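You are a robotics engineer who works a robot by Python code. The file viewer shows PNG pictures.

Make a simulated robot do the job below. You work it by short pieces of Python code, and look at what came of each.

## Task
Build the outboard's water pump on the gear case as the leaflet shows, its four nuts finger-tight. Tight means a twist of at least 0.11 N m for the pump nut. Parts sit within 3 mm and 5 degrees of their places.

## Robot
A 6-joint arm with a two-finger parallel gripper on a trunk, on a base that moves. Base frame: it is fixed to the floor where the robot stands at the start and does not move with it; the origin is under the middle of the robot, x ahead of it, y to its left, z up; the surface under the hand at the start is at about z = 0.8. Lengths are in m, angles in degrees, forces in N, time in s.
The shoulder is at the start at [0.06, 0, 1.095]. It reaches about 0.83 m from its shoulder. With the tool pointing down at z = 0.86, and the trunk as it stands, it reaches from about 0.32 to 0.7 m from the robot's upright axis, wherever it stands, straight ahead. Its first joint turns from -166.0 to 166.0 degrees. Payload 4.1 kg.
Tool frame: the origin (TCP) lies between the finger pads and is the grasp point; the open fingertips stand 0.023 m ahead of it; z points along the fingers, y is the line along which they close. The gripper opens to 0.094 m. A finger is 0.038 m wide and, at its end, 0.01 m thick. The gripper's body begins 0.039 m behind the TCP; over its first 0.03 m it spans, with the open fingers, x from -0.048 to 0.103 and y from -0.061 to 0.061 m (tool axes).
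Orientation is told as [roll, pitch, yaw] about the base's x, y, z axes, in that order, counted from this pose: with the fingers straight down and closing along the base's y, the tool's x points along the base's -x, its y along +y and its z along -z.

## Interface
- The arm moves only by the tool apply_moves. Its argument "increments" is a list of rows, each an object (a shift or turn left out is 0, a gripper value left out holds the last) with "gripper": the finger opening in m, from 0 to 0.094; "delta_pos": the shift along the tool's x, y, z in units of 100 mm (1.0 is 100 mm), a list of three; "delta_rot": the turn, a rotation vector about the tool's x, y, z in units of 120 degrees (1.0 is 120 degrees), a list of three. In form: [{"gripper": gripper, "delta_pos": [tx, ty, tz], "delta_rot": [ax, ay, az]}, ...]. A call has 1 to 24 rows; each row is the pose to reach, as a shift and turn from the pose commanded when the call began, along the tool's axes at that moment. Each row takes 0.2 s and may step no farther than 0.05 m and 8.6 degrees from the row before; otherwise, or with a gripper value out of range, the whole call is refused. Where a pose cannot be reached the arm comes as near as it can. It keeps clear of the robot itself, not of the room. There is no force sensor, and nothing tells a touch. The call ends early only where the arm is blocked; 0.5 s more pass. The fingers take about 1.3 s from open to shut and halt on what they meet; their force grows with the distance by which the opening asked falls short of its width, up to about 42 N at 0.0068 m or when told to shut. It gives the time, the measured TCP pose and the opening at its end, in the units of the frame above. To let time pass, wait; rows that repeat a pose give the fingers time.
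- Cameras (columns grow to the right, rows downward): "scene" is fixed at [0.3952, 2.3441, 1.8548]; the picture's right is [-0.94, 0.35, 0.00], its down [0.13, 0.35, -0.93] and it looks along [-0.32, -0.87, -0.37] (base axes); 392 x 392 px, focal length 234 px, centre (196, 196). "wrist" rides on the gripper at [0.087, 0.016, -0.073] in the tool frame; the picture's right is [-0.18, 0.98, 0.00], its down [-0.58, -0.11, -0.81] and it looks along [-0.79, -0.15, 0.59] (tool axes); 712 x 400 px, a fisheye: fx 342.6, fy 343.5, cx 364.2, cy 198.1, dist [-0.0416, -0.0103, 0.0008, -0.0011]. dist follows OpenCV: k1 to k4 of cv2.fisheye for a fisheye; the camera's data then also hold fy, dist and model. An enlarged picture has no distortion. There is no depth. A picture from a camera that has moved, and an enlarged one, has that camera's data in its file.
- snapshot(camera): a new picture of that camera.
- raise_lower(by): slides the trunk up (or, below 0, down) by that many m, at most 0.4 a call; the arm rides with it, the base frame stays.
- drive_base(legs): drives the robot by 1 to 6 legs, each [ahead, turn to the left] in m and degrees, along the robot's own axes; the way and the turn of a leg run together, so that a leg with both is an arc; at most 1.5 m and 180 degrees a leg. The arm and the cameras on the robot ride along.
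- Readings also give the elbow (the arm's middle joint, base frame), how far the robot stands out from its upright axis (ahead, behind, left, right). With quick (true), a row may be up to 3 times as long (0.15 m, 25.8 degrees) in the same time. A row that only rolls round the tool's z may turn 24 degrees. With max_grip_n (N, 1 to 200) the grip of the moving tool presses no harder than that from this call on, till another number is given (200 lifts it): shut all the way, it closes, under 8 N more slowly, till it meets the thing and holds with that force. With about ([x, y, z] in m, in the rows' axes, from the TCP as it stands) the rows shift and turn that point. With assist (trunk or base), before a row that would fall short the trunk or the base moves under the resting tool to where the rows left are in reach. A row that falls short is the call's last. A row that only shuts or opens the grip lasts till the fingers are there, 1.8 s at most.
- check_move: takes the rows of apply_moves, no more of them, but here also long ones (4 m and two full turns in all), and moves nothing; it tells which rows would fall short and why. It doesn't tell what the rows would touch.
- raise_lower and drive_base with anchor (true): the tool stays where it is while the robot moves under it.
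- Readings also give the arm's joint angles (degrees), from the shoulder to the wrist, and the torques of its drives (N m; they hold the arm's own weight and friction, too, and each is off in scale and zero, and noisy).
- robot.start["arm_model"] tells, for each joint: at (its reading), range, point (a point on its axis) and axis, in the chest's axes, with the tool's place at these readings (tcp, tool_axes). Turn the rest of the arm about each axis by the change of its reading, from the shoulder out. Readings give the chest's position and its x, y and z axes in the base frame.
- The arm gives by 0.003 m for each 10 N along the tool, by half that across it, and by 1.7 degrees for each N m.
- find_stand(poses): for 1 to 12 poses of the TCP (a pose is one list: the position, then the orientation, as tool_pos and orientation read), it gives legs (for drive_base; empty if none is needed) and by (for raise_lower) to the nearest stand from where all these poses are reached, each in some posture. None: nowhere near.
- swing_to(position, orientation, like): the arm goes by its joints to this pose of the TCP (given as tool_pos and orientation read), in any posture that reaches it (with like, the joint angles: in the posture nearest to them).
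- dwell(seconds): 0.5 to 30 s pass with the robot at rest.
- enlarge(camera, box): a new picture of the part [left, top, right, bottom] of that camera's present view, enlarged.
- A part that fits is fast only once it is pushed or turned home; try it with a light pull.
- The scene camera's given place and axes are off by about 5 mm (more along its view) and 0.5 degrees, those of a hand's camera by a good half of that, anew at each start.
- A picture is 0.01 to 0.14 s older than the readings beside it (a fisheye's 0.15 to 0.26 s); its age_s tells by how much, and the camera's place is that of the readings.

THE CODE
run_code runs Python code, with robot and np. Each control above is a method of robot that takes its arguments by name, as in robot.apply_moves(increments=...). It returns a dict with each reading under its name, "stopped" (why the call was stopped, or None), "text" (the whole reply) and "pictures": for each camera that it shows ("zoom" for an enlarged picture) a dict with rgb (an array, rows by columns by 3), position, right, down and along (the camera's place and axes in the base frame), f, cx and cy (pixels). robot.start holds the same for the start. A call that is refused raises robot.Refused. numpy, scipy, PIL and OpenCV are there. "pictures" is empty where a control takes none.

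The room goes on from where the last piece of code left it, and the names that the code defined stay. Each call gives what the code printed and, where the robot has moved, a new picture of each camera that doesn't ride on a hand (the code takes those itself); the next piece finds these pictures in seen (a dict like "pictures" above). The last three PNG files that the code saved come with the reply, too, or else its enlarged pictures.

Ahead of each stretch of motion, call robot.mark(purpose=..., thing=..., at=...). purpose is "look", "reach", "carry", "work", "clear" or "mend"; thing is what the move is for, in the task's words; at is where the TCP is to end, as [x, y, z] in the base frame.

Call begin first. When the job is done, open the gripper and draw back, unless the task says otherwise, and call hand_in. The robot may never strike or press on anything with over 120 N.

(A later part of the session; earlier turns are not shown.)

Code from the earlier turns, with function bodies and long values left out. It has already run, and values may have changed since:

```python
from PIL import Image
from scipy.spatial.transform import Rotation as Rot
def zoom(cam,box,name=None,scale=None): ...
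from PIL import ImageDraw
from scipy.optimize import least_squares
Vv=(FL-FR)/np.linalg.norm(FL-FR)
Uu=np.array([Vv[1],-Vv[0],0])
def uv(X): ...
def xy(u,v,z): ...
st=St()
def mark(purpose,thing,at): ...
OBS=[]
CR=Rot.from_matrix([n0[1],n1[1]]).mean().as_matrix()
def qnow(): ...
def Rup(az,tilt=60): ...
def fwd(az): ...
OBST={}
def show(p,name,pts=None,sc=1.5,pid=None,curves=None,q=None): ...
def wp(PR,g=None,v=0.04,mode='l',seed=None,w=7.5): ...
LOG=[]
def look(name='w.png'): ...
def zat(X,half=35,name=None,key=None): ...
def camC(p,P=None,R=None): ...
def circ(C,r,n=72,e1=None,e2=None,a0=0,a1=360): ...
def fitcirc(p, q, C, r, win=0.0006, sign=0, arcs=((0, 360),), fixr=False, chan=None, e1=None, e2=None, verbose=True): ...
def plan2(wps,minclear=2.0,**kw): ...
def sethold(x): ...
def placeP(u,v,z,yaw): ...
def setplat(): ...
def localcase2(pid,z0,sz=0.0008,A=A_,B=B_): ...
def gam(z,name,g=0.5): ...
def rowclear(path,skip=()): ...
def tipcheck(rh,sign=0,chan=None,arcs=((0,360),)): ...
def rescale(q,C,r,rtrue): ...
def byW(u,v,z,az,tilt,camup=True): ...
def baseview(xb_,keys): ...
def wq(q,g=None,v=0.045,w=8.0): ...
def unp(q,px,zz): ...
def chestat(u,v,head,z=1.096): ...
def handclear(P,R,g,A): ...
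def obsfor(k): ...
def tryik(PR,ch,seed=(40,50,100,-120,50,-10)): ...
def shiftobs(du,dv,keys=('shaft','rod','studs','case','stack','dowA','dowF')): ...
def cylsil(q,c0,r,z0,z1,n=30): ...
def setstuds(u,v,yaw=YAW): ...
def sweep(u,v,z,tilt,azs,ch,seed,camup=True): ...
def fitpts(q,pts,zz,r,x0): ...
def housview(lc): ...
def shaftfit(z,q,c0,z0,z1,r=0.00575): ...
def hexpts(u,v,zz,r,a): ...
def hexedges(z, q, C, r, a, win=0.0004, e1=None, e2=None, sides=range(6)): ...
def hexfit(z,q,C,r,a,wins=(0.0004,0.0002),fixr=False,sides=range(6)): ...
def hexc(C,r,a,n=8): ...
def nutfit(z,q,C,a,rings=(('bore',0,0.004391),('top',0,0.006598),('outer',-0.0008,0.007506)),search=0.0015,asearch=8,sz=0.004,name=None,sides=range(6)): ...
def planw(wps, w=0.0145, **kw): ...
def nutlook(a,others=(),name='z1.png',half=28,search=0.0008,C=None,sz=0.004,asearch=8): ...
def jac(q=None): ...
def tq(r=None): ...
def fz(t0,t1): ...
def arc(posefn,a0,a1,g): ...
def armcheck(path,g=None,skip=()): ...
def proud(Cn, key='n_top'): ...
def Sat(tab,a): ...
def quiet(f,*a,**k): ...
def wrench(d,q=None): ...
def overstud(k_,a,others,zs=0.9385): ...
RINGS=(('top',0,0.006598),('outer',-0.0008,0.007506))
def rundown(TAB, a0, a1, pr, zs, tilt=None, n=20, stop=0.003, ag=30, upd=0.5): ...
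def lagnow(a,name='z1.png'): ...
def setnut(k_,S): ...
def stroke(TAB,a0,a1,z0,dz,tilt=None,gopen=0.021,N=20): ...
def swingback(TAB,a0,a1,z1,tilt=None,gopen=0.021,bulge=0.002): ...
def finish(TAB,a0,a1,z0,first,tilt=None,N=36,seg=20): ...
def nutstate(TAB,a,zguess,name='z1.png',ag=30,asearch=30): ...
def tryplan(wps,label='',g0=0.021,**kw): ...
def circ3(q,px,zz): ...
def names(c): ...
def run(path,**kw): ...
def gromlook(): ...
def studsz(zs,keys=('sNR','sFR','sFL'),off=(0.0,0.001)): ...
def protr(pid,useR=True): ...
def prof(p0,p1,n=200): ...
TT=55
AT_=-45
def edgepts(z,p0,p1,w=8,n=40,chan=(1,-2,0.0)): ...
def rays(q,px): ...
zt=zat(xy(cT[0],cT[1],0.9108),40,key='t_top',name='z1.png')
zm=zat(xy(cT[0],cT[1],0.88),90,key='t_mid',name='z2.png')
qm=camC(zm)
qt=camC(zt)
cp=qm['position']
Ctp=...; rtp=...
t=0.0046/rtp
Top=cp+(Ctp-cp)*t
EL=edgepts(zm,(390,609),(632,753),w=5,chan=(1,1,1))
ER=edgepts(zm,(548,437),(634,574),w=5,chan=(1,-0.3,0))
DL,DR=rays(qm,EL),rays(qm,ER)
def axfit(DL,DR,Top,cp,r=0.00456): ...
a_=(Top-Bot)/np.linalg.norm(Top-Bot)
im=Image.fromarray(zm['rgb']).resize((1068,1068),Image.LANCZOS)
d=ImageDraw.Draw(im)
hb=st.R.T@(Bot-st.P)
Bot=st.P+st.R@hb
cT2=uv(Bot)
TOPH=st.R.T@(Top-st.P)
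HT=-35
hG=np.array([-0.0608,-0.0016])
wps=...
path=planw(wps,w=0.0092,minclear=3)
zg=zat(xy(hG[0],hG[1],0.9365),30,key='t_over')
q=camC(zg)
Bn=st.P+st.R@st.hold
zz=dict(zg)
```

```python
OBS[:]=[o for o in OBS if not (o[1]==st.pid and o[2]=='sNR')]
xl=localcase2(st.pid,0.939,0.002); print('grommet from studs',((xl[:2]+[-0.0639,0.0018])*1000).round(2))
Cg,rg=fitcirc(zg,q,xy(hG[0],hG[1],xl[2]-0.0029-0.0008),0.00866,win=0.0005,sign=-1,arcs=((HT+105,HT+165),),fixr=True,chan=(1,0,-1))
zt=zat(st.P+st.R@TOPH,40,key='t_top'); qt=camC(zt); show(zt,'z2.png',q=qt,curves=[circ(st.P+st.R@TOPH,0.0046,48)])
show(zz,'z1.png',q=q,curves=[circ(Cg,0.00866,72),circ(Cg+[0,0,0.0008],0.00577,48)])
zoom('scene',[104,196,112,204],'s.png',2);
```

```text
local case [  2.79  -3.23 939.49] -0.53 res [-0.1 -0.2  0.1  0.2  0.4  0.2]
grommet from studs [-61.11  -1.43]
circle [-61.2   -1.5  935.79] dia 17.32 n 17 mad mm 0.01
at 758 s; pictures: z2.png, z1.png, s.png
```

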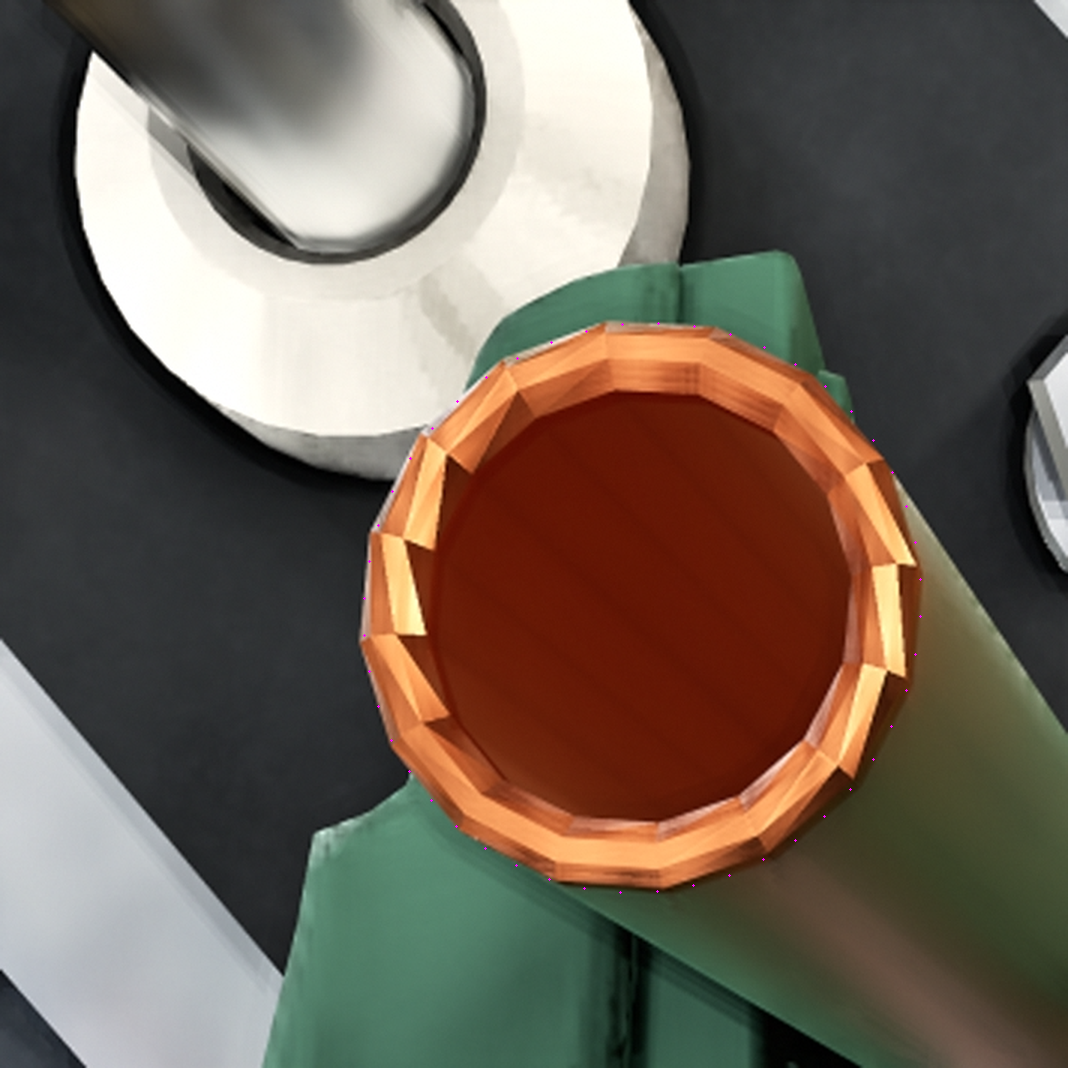

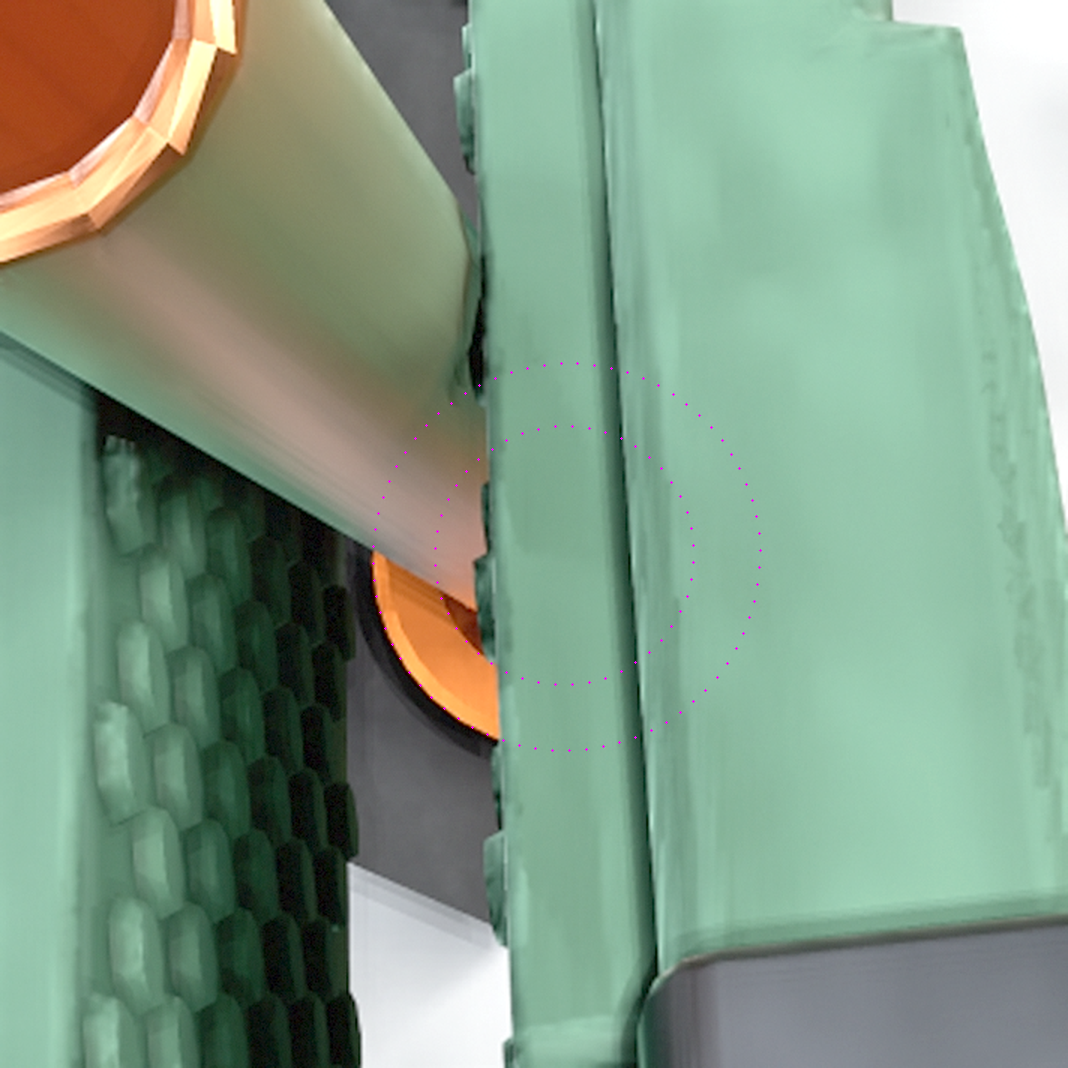

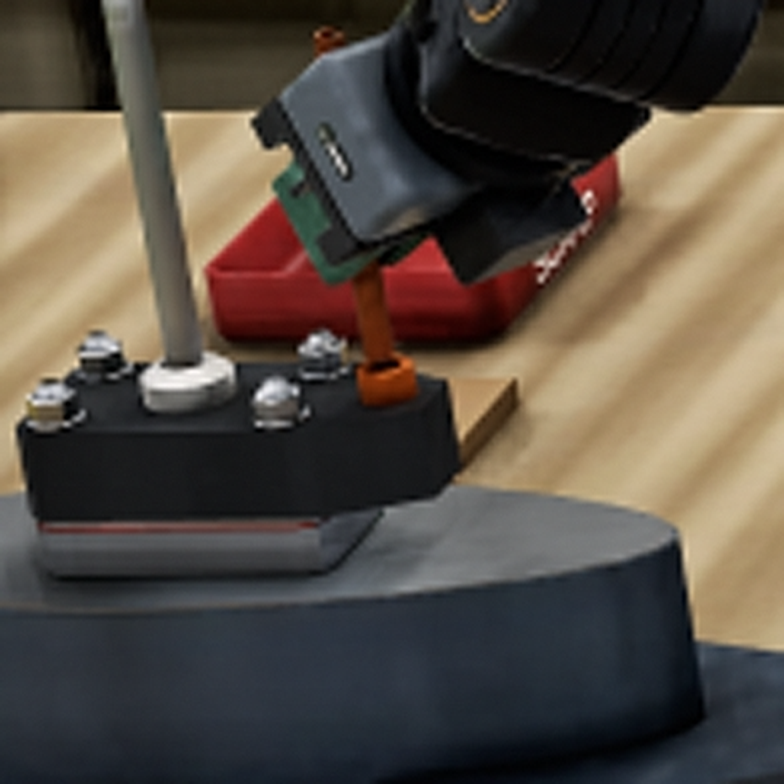

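```python
hG=np.array([-0.0612,-0.0015]); t0=tq(); rd0=np.array(st.last['tool_pos'])
path=planw([wp(placeP(hG[0],hG[1],0.9390,HT),v=0.002),wp(placeP(hG[0],hG[1],0.9325,HT),v=0.0025)],w=0.0092)
mark('carry','copper tube',path[-1][0]); r=run(path); print('fz',fz(t0,tq()),'moved',((np.array(st.last['tool_pos'])-rd0)*1000).round(1))
look('w.png'); zg=zat(xy(hG[0],hG[1],0.9365),30,key='t_over'); q=camC(zg)
xl=studsz(0.939,('sFL','sFR'),off=(0.0006,0.0008))
Cg,rg=fitcirc(zg,q,xy(hG[0],hG[1],xl[2]-0.0029-0.0008),0.00866,win=0.0008,sign=-1,arcs=((HT+110,HT+165),),fixr=True,chan=(1,0,-1))
zz=dict(zg); zz['rgb']=(np.clip(zg['rgb']/200.,0,1)**0.6*255).astype(np.uint8); show(zz,'z1.png',q=q,curves=[circ(Cg,0.00866,72),circ(st.P+st.R@TOPH,0.0046,48)])
```

```text
6 rows; end q [-30.  21. 131. -78.  56. -34.] range [-30.  20. 131. -78.  56. -35.] [-30.  21. 131. -77.  56. -34.]
  clear [('part', 'sNL', 20.2, 4), ('tip', 'grommet', 24.3, 5), ('tip', 'shaft', 30.0, 0), ('finger', 'grommet', 38.8, 5), ('finger', 'shaft', 45.0, 0)]
t 759.4 uv [-0.068   0.0016  0.9875] err mm [-1.4 -0.9 -1.8] deg [ 0.03 -0.05  0.04] w 0.0083 stop None
  q [-30.0, 21.2, 0.0, 131.5, -78.3, 56.1, -33.1] tq [-0.51, -12.67, 0.09, -4.15, -0.51, 0.85, 0.07] chest [0.0529, -0.0924, 1.096]
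fz 0.6481584560043507 moved [ -0.4   0.4 -10.1]
pid 234 cam-based tool minus cmd mm [-1.8  1.1 -0.6] deg [ 0.04 -0.09 -0.03]
sFL [ 39.38  16.05 939.  ] dia 5.94 moved [ 0.17 -0.07]
sFR [ 39.05 -23.96 939.  ] dia 5.96 moved [ 0.26 -0.08]
local case [  3.18  -3.63 939.06] -0.52 res [-0.2 -0.2  0.1  0.2  0.4  0. ]
circle [-60.89  -1.88 935.36] dia 17.32 n 17 mad mm 0.012
at 759 s; pictures: scene, w.png, t.png, z1.png
```

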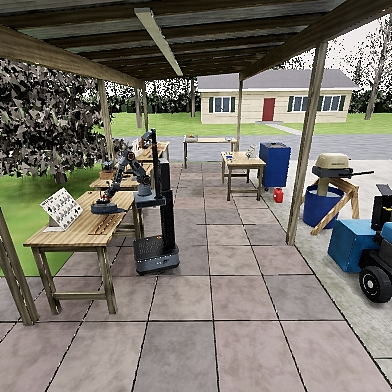

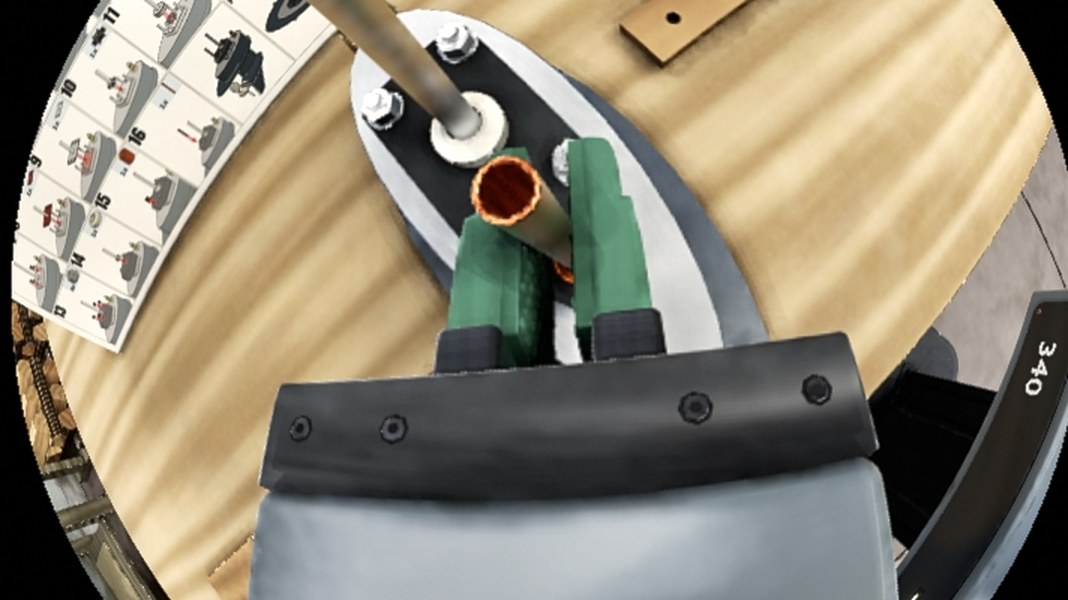

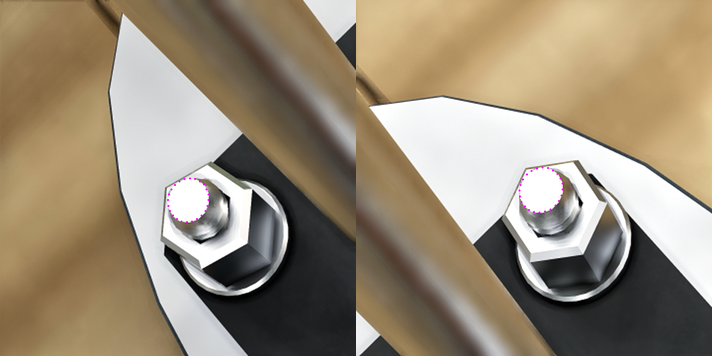

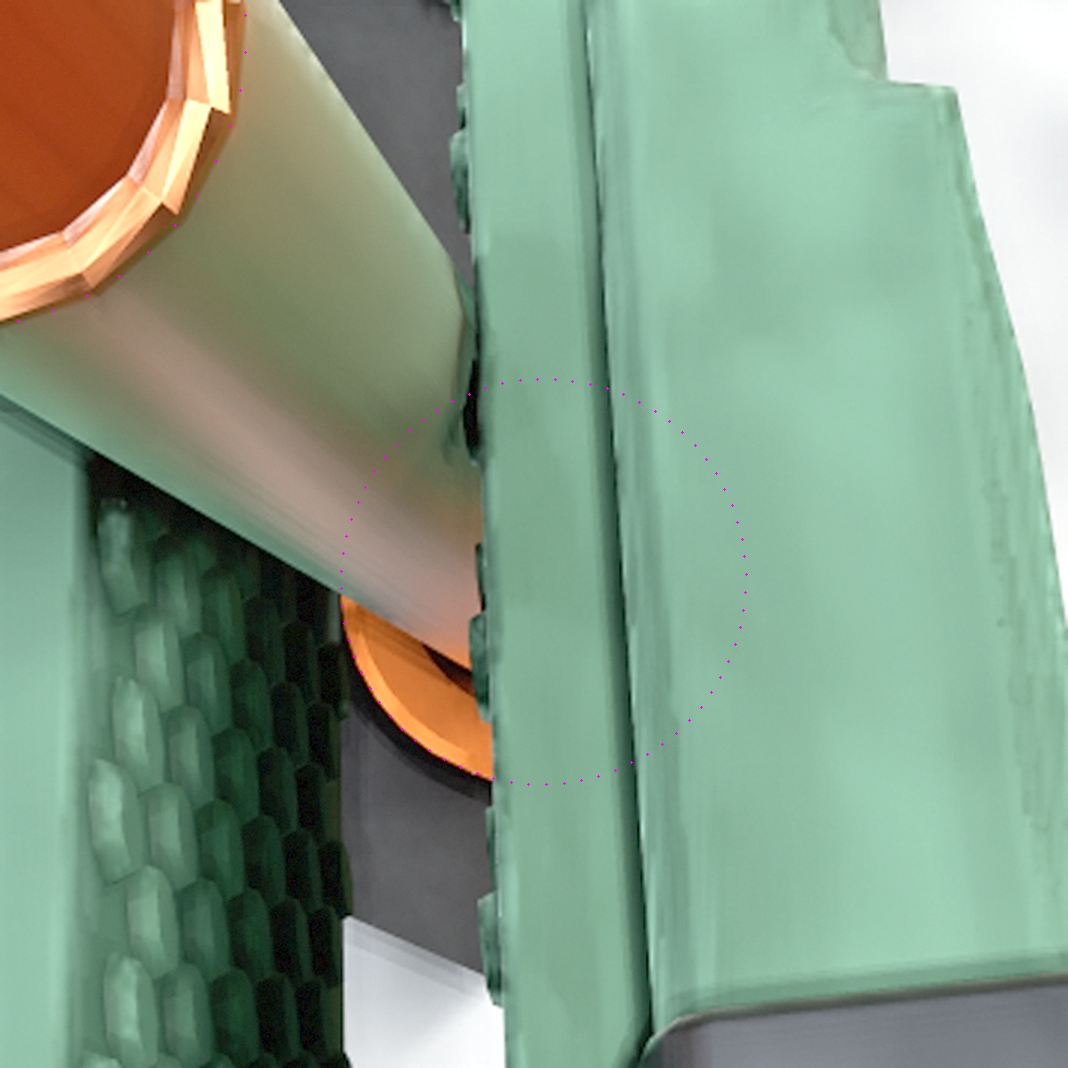

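```python
hG=np.array([-0.0610,-0.0017]); rd0=np.array(st.last['tool_pos'])
path=planw([wp(placeP(hG[0],hG[1],0.920,HT),v=0.005),wp(placeP(hG[0],hG[1],0.9135,HT),v=0.0025)],w=0.0092)
mark('work','copper tube',path[-1][0]); r=run(path); print('fz',fz(t0,tq()),'moved',((np.array(st.last['tool_pos'])-rd0)*1000).round(1))
look('w.png'); zg=zat(st.P+st.R@TOPH,45,key='t_top'); q=camC(zg); show(zg,'z1.png',q=q,curves=[circ(st.P+st.R@TOPH,0.0046,48)])
xl=studsz(0.9365,('sFL','sFR'),off=(0.0006,0.0008)); protr(st.pid)
```

```text
7 rows; end q [-30.  24. 131. -80.  55. -30.] range [-30.  21. 131. -80.  55. -33.] [-30.  24. 131. -78.  56. -30.]
  clear [('tip', 'grommet', 5.4, 6), ('part', 'sNL', 20.2, 0), ('finger', 'grommet', 21.2, 6), ('block', 'grommet', 46.4, 6), ('bump', 'hous', 53.1, 6)]
t 760.9 uv [-0.0693  0.002   0.9722] err mm [-2.9 -0.4  1.9] deg [-0.15 -0.31  0.01] w 0.0083 stop None
  q [-30.0, 24.3, 0.0, 131.3, -80.4, 55.8, -29.5] tq [-1.19, -8.86, 0.24, -2.5, 0.09, -0.44, 0.08] chest [0.0524, -0.0925, 1.0963]
fz 10.37433113892424 moved [ -1.1   0.8 -15.3]
pid 235 cam-based tool minus cmd mm [-2.2 -0.1  2.5] deg [-0.15 -0.22 -0.01]
sFL [ 39.13  15.91 936.5 ] dia 5.93 moved [-0.08 -0.22]
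sFR [ 38.82 -23.99 936.5 ] dia 5.92 moved [ 0.03 -0.11]
local case [  3.27  -3.73 936.13] -0.5 res [-0.2 -0.2  0.2  0.2  0.5 -0.1]
235 2 studs z 936.65 yaw -0.44 top over housing -10.25 from shaft [-64.16   2.05] res 0.5 tool z 0.9722 0.9703
at 761 s; pictures: scene, w.png, z1.png, t.png
```

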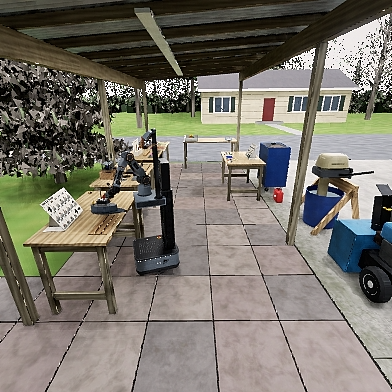

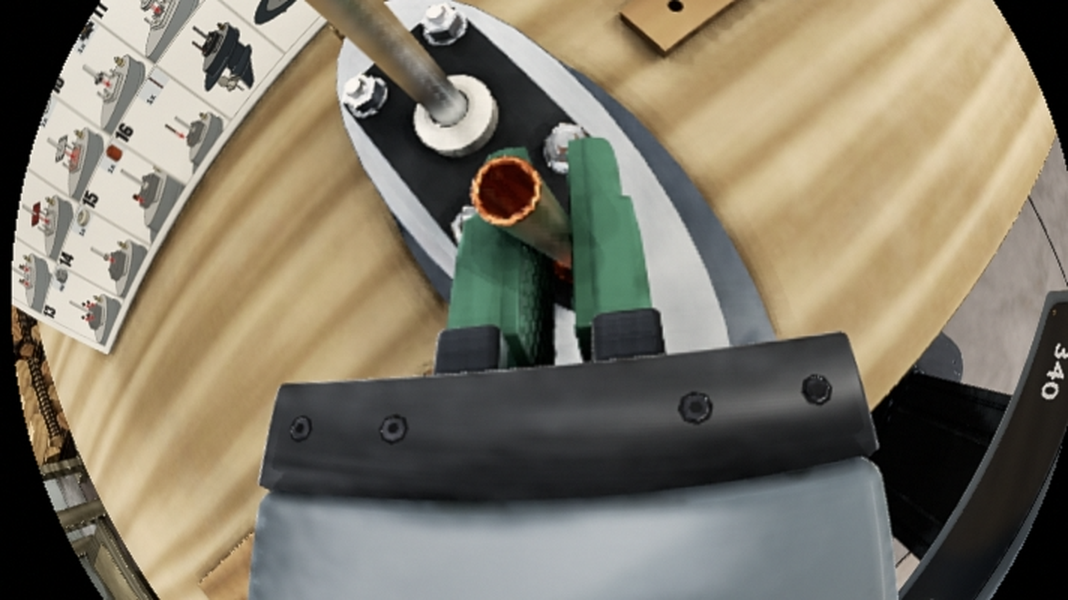

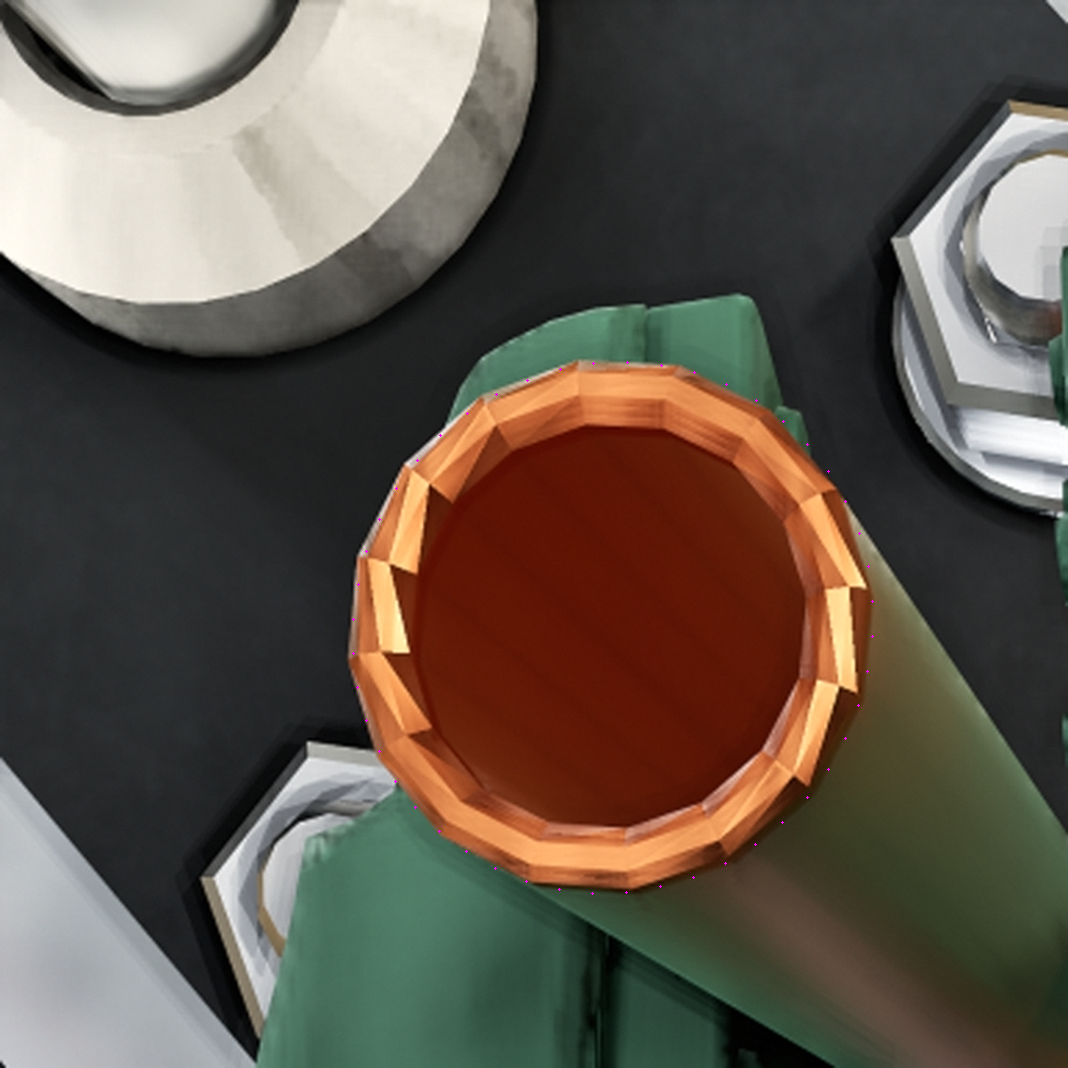

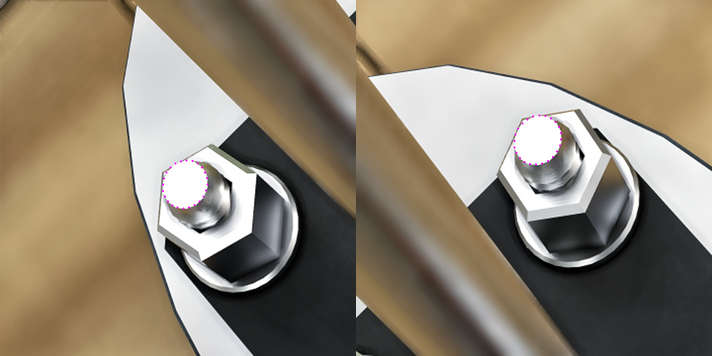

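```python
Pn,Rn=placeP(hG[0],hG[1],0.9160,HT); st.box=None
OBST['tube']=[(*xy(hG[0],hG[1],zz),0.0046) for zz in np.arange(0.93,1.0225,0.004)]
wps=[wp((Pn-0.035*fwd(HT)+[0,0,0.018],Rn),g=0.04,v=0.016),wp((Pn-0.085*fwd(HT-10)+[0,0,0.085],Rup(HT-12,TT+3)),g=0.06,v=0.03)]
path=plan2(wps,start=(Pn,Rn,0.04,qnow()),minclear=4)
mark('clear','copper tube',path[-1][0]); r=run([(Pn,Rn,st.g),(Pn,Rn,0.04)]); r=run(path,max_grip_n=200)
look('w.png'); zoom('scene',[98,194,112,208],'s.png',2)
z=zat(xy(-0.02,-0.004,0.94),110,key='fin',name='z1.png')
```

```text
8 rows; end q [-44.  18. 121. -56.  77. -40.] range [-44.  18. 121. -79.  56. -40.] [-30.  24. 132. -56.  77. -31.]
  clear [('tip', 'sNL', 13.6, 0), ('finger', 'tube', 15.2, 0), ('tip', 'tube', 15.2, 1), ('body', 'tube', 22.5, 0), ('block', 'tube', 23.5, 0)]
t 762.0 uv [-0.0679  0.0019  0.9712] err mm [-1.5 -0.5 -1.6] deg [-0.07  0.09  0.2 ] w 0.0404 stop None
  q [-29.8, 24.2, 0.0, 131.3, -80.1, 55.5, -30.1] tq [-0.33, -13.13, 0.18, -3.83, -0.42, 0.89, 0.02] chest [0.0529, -0.0924, 1.096]
t 764.1 uv [-0.1291  0.0613  1.0561] err mm [-2.6 -1.1 -1.7] deg [0.12 0.46 0.17] w 0.0603 stop None
  q [-43.8, 17.8, 0.0, 121.2, -55.5, 76.9, -40.1] tq [-0.09, -12.73, 0.13, -4.44, -0.71, 0.72, 0.06] chest [0.0529, -0.0924, 1.096]
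pid 236 cam-based tool minus cmd mm [-3.3 -0.1 -0.8] deg [0.06 0.42 0.32]
at 764 s; pictures: scene, w.png, s.png, z1.png
```

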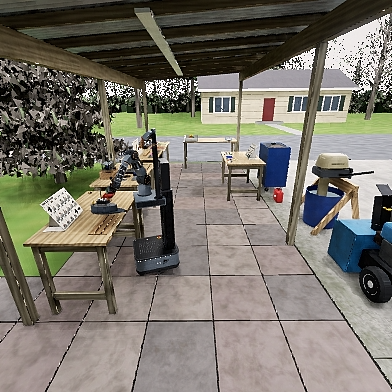

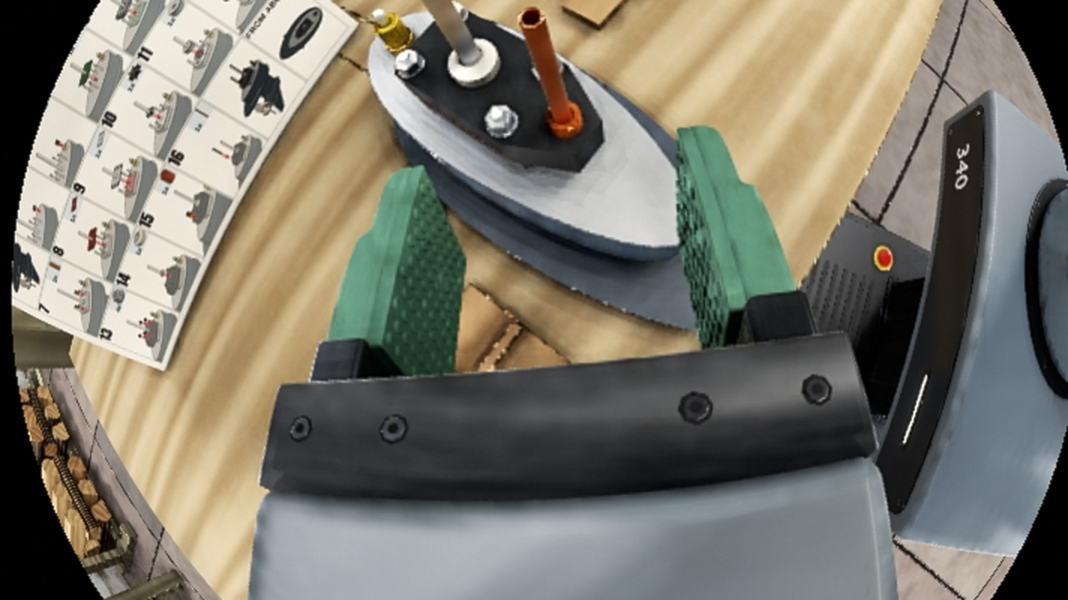

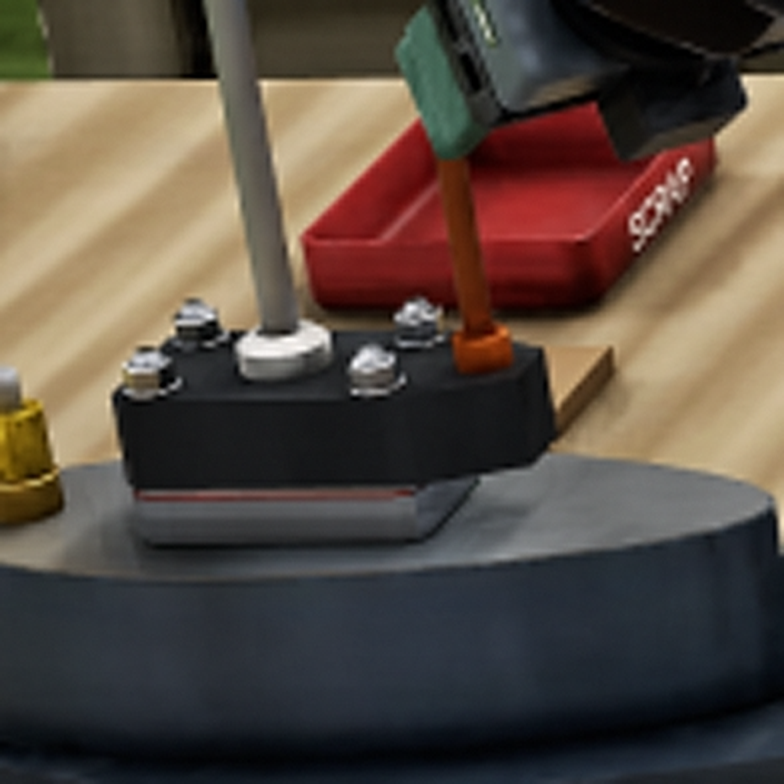

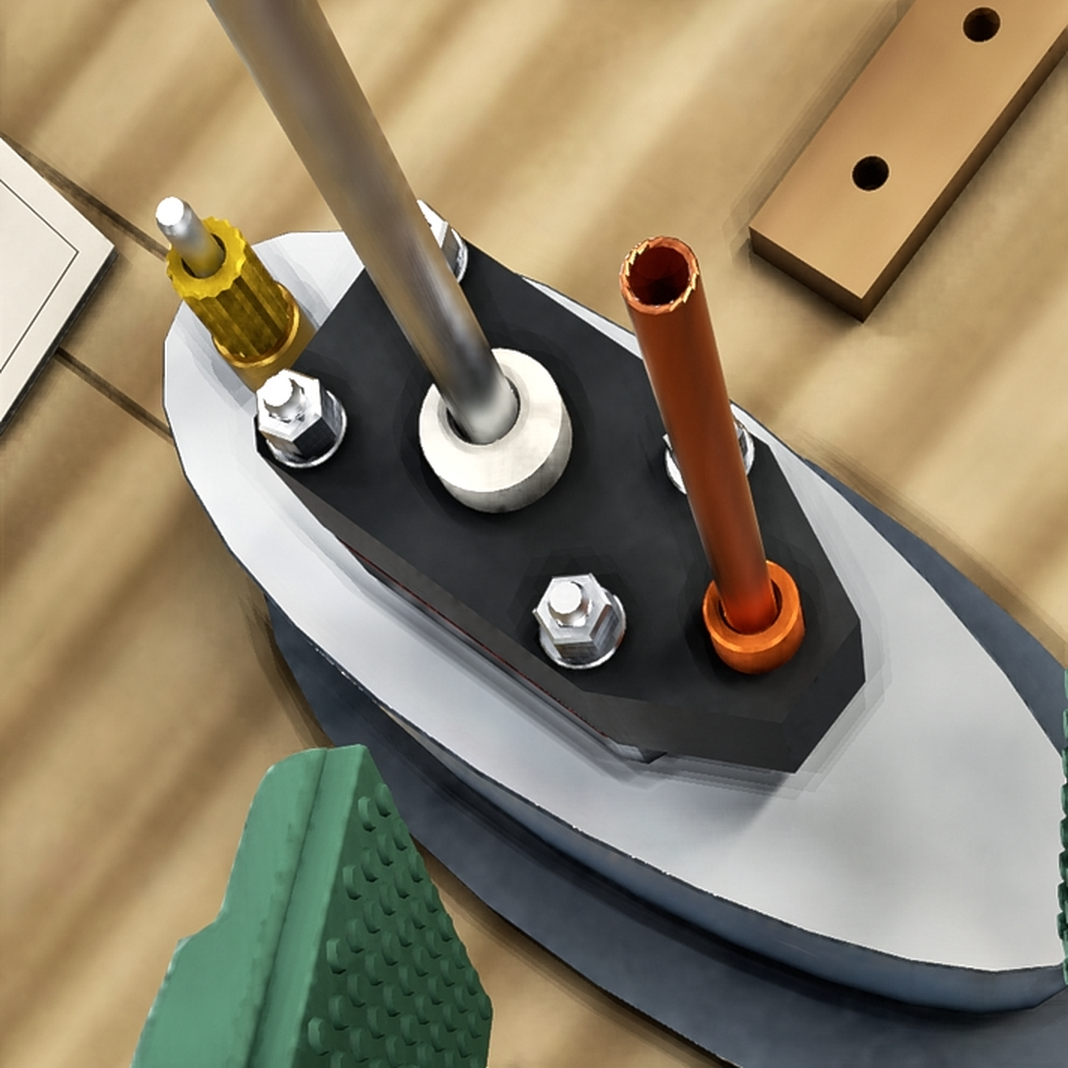

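```python
L=LOG[-1]; Rk=L['cR']@CR.T; Rm_=Rot.from_matrix([Rk,L['Rm']]).mean().as_matrix()
qz=camC(z,st.P,Rm_); cp=qz['position']
Ns=[]
for p0,p1 in (((628,315),(718,596)),((704,285),(768,562))):
    E=edgepts(z,p0,p1,w=3,chan=(1,-0.6,-0.6)); D=rays(qz,E); n=np.linalg.svd(D)[2][-1]; res=D@n; D=D[abs(res)<2*np.median(abs(res))+1e-5]; Ns.append(np.linalg.svd(D)[2][-1])
ax=np.cross(*Ns); ax/=np.linalg.norm(ax); ax*=np.sign(ax[2]); print('tube lean by edges deg',np.degrees([ax@Uu,ax@Vv]).round(2))
z2=zat(xy(hG[0],hG[1],1.026),18,key='fin_top'); q2=camC(z2,st.P,Rm_)
z3=zat(xy(hG[0],hG[1],0.9365),18,key='fin_gr'); q3=camC(z3,st.P,Rm_)
Cg,rg=circ3(qz,[(703,612),(712,636),(738,651),(770,645),(797,622),(796,588),(772,562)],0.9357); Cg,rg=fitcirc(z3,q3,Cg,rg,win=0.0004,arcs=((40,260),))
Cq,rq=circ3(qz,[(620,277),(632,248),(662,237),(692,251),(699,280),(686,307),(657,314),(630,303)],0.9357+0.0906); print('tube top',(uv(Cq)*1000).round(1),'dia',round(rq*2000,2),'lean deg',np.degrees(np.linalg.norm((Cq-Cg)[:2])/0.09).round(2))
for nm,S_,a0_ in (('aft-left',(-0.0327,0.0166),-81),('front-left',(0.0392,0.016),-166)):
    zn=zat(xy(S_[0]+0.002,S_[1]+0.001,0.9355),18,key='n_top'); qn=camC(zn,st.P,Rm_); print(nm,end=' '); nutfit(zn,qn,xy(S_[0]+(uv(Cg)[0]-hG[0]),S_[1]+(uv(Cg)[1]-hG[1]),0.9355),a0_,rings=RINGS,search=0.0018,sz=0.001,asearch=14,name='z1.png' if nm=='aft-left' else 'z2.png')
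p=zoom('scene',[40,160,150,270],'s.png',2)
```

```text
tube lean by edges deg [ 0.42 -0.32]
circle [-59.79  -2.38 935.7 ] dia 17.39 n 69 mad mm 0.018
tube top [ -60.3   -1.7 1026.3] dia 9.4 lean deg 0.55
aft-left nut [-32.25  16.49 936.13] angle -80.9 n 92 mad 0.015
front-left nut [ 39.46  15.87 936.26] angle -166.1 n 85 mad 0.027
at 764 s; pictures: z1.png, z2.png, s.png
```

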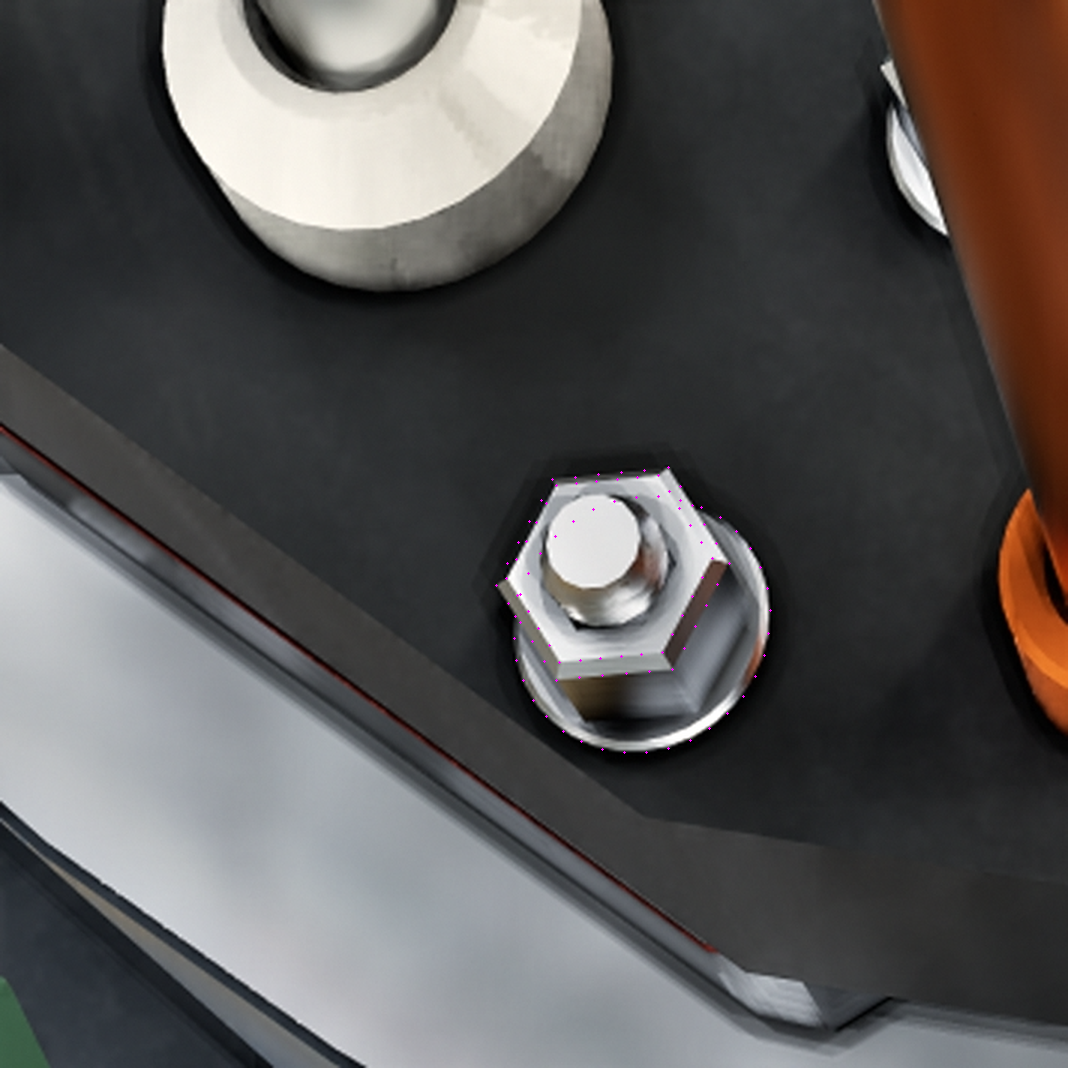

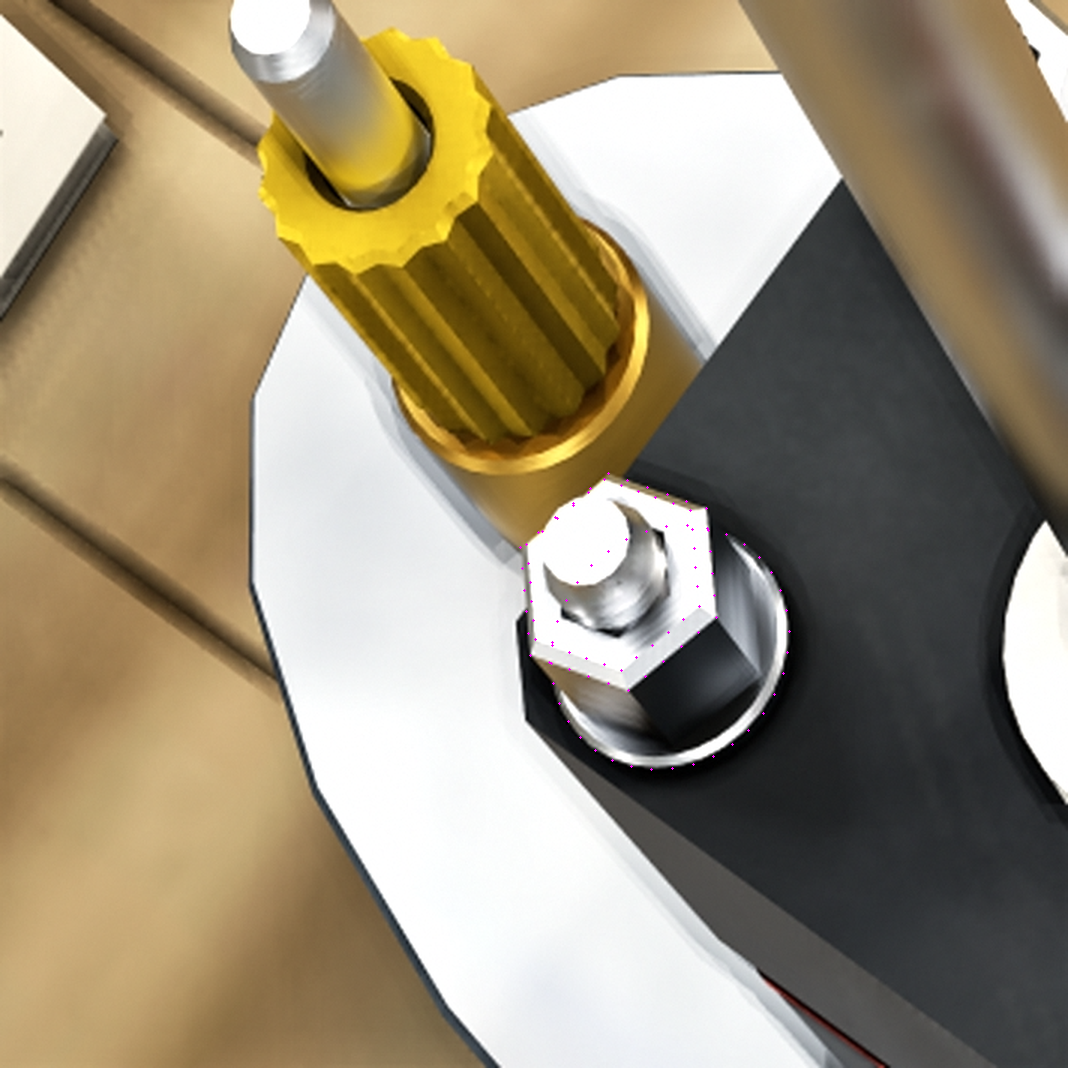

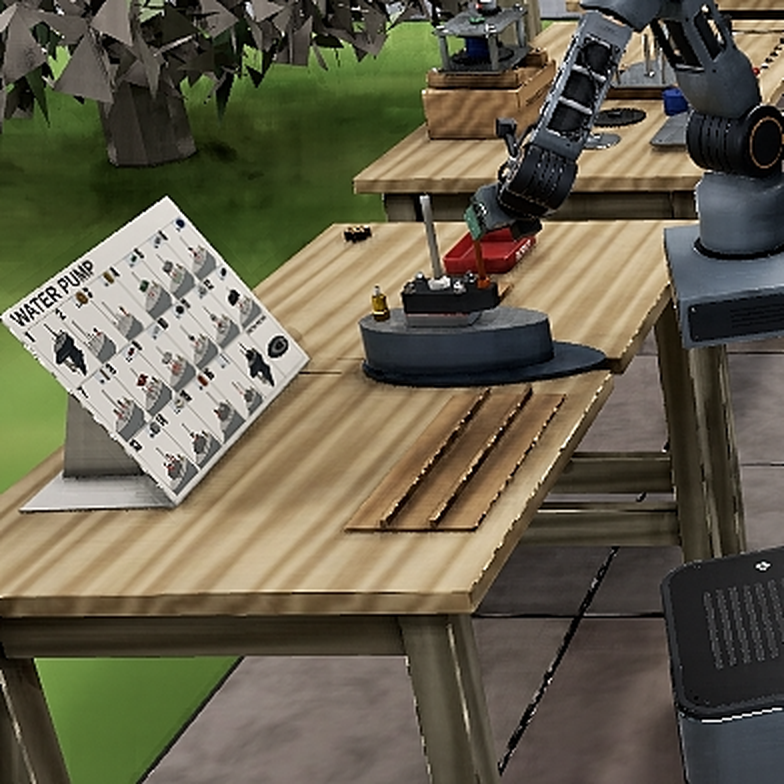

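Request:
hand_in()

```text
Handed in.
```

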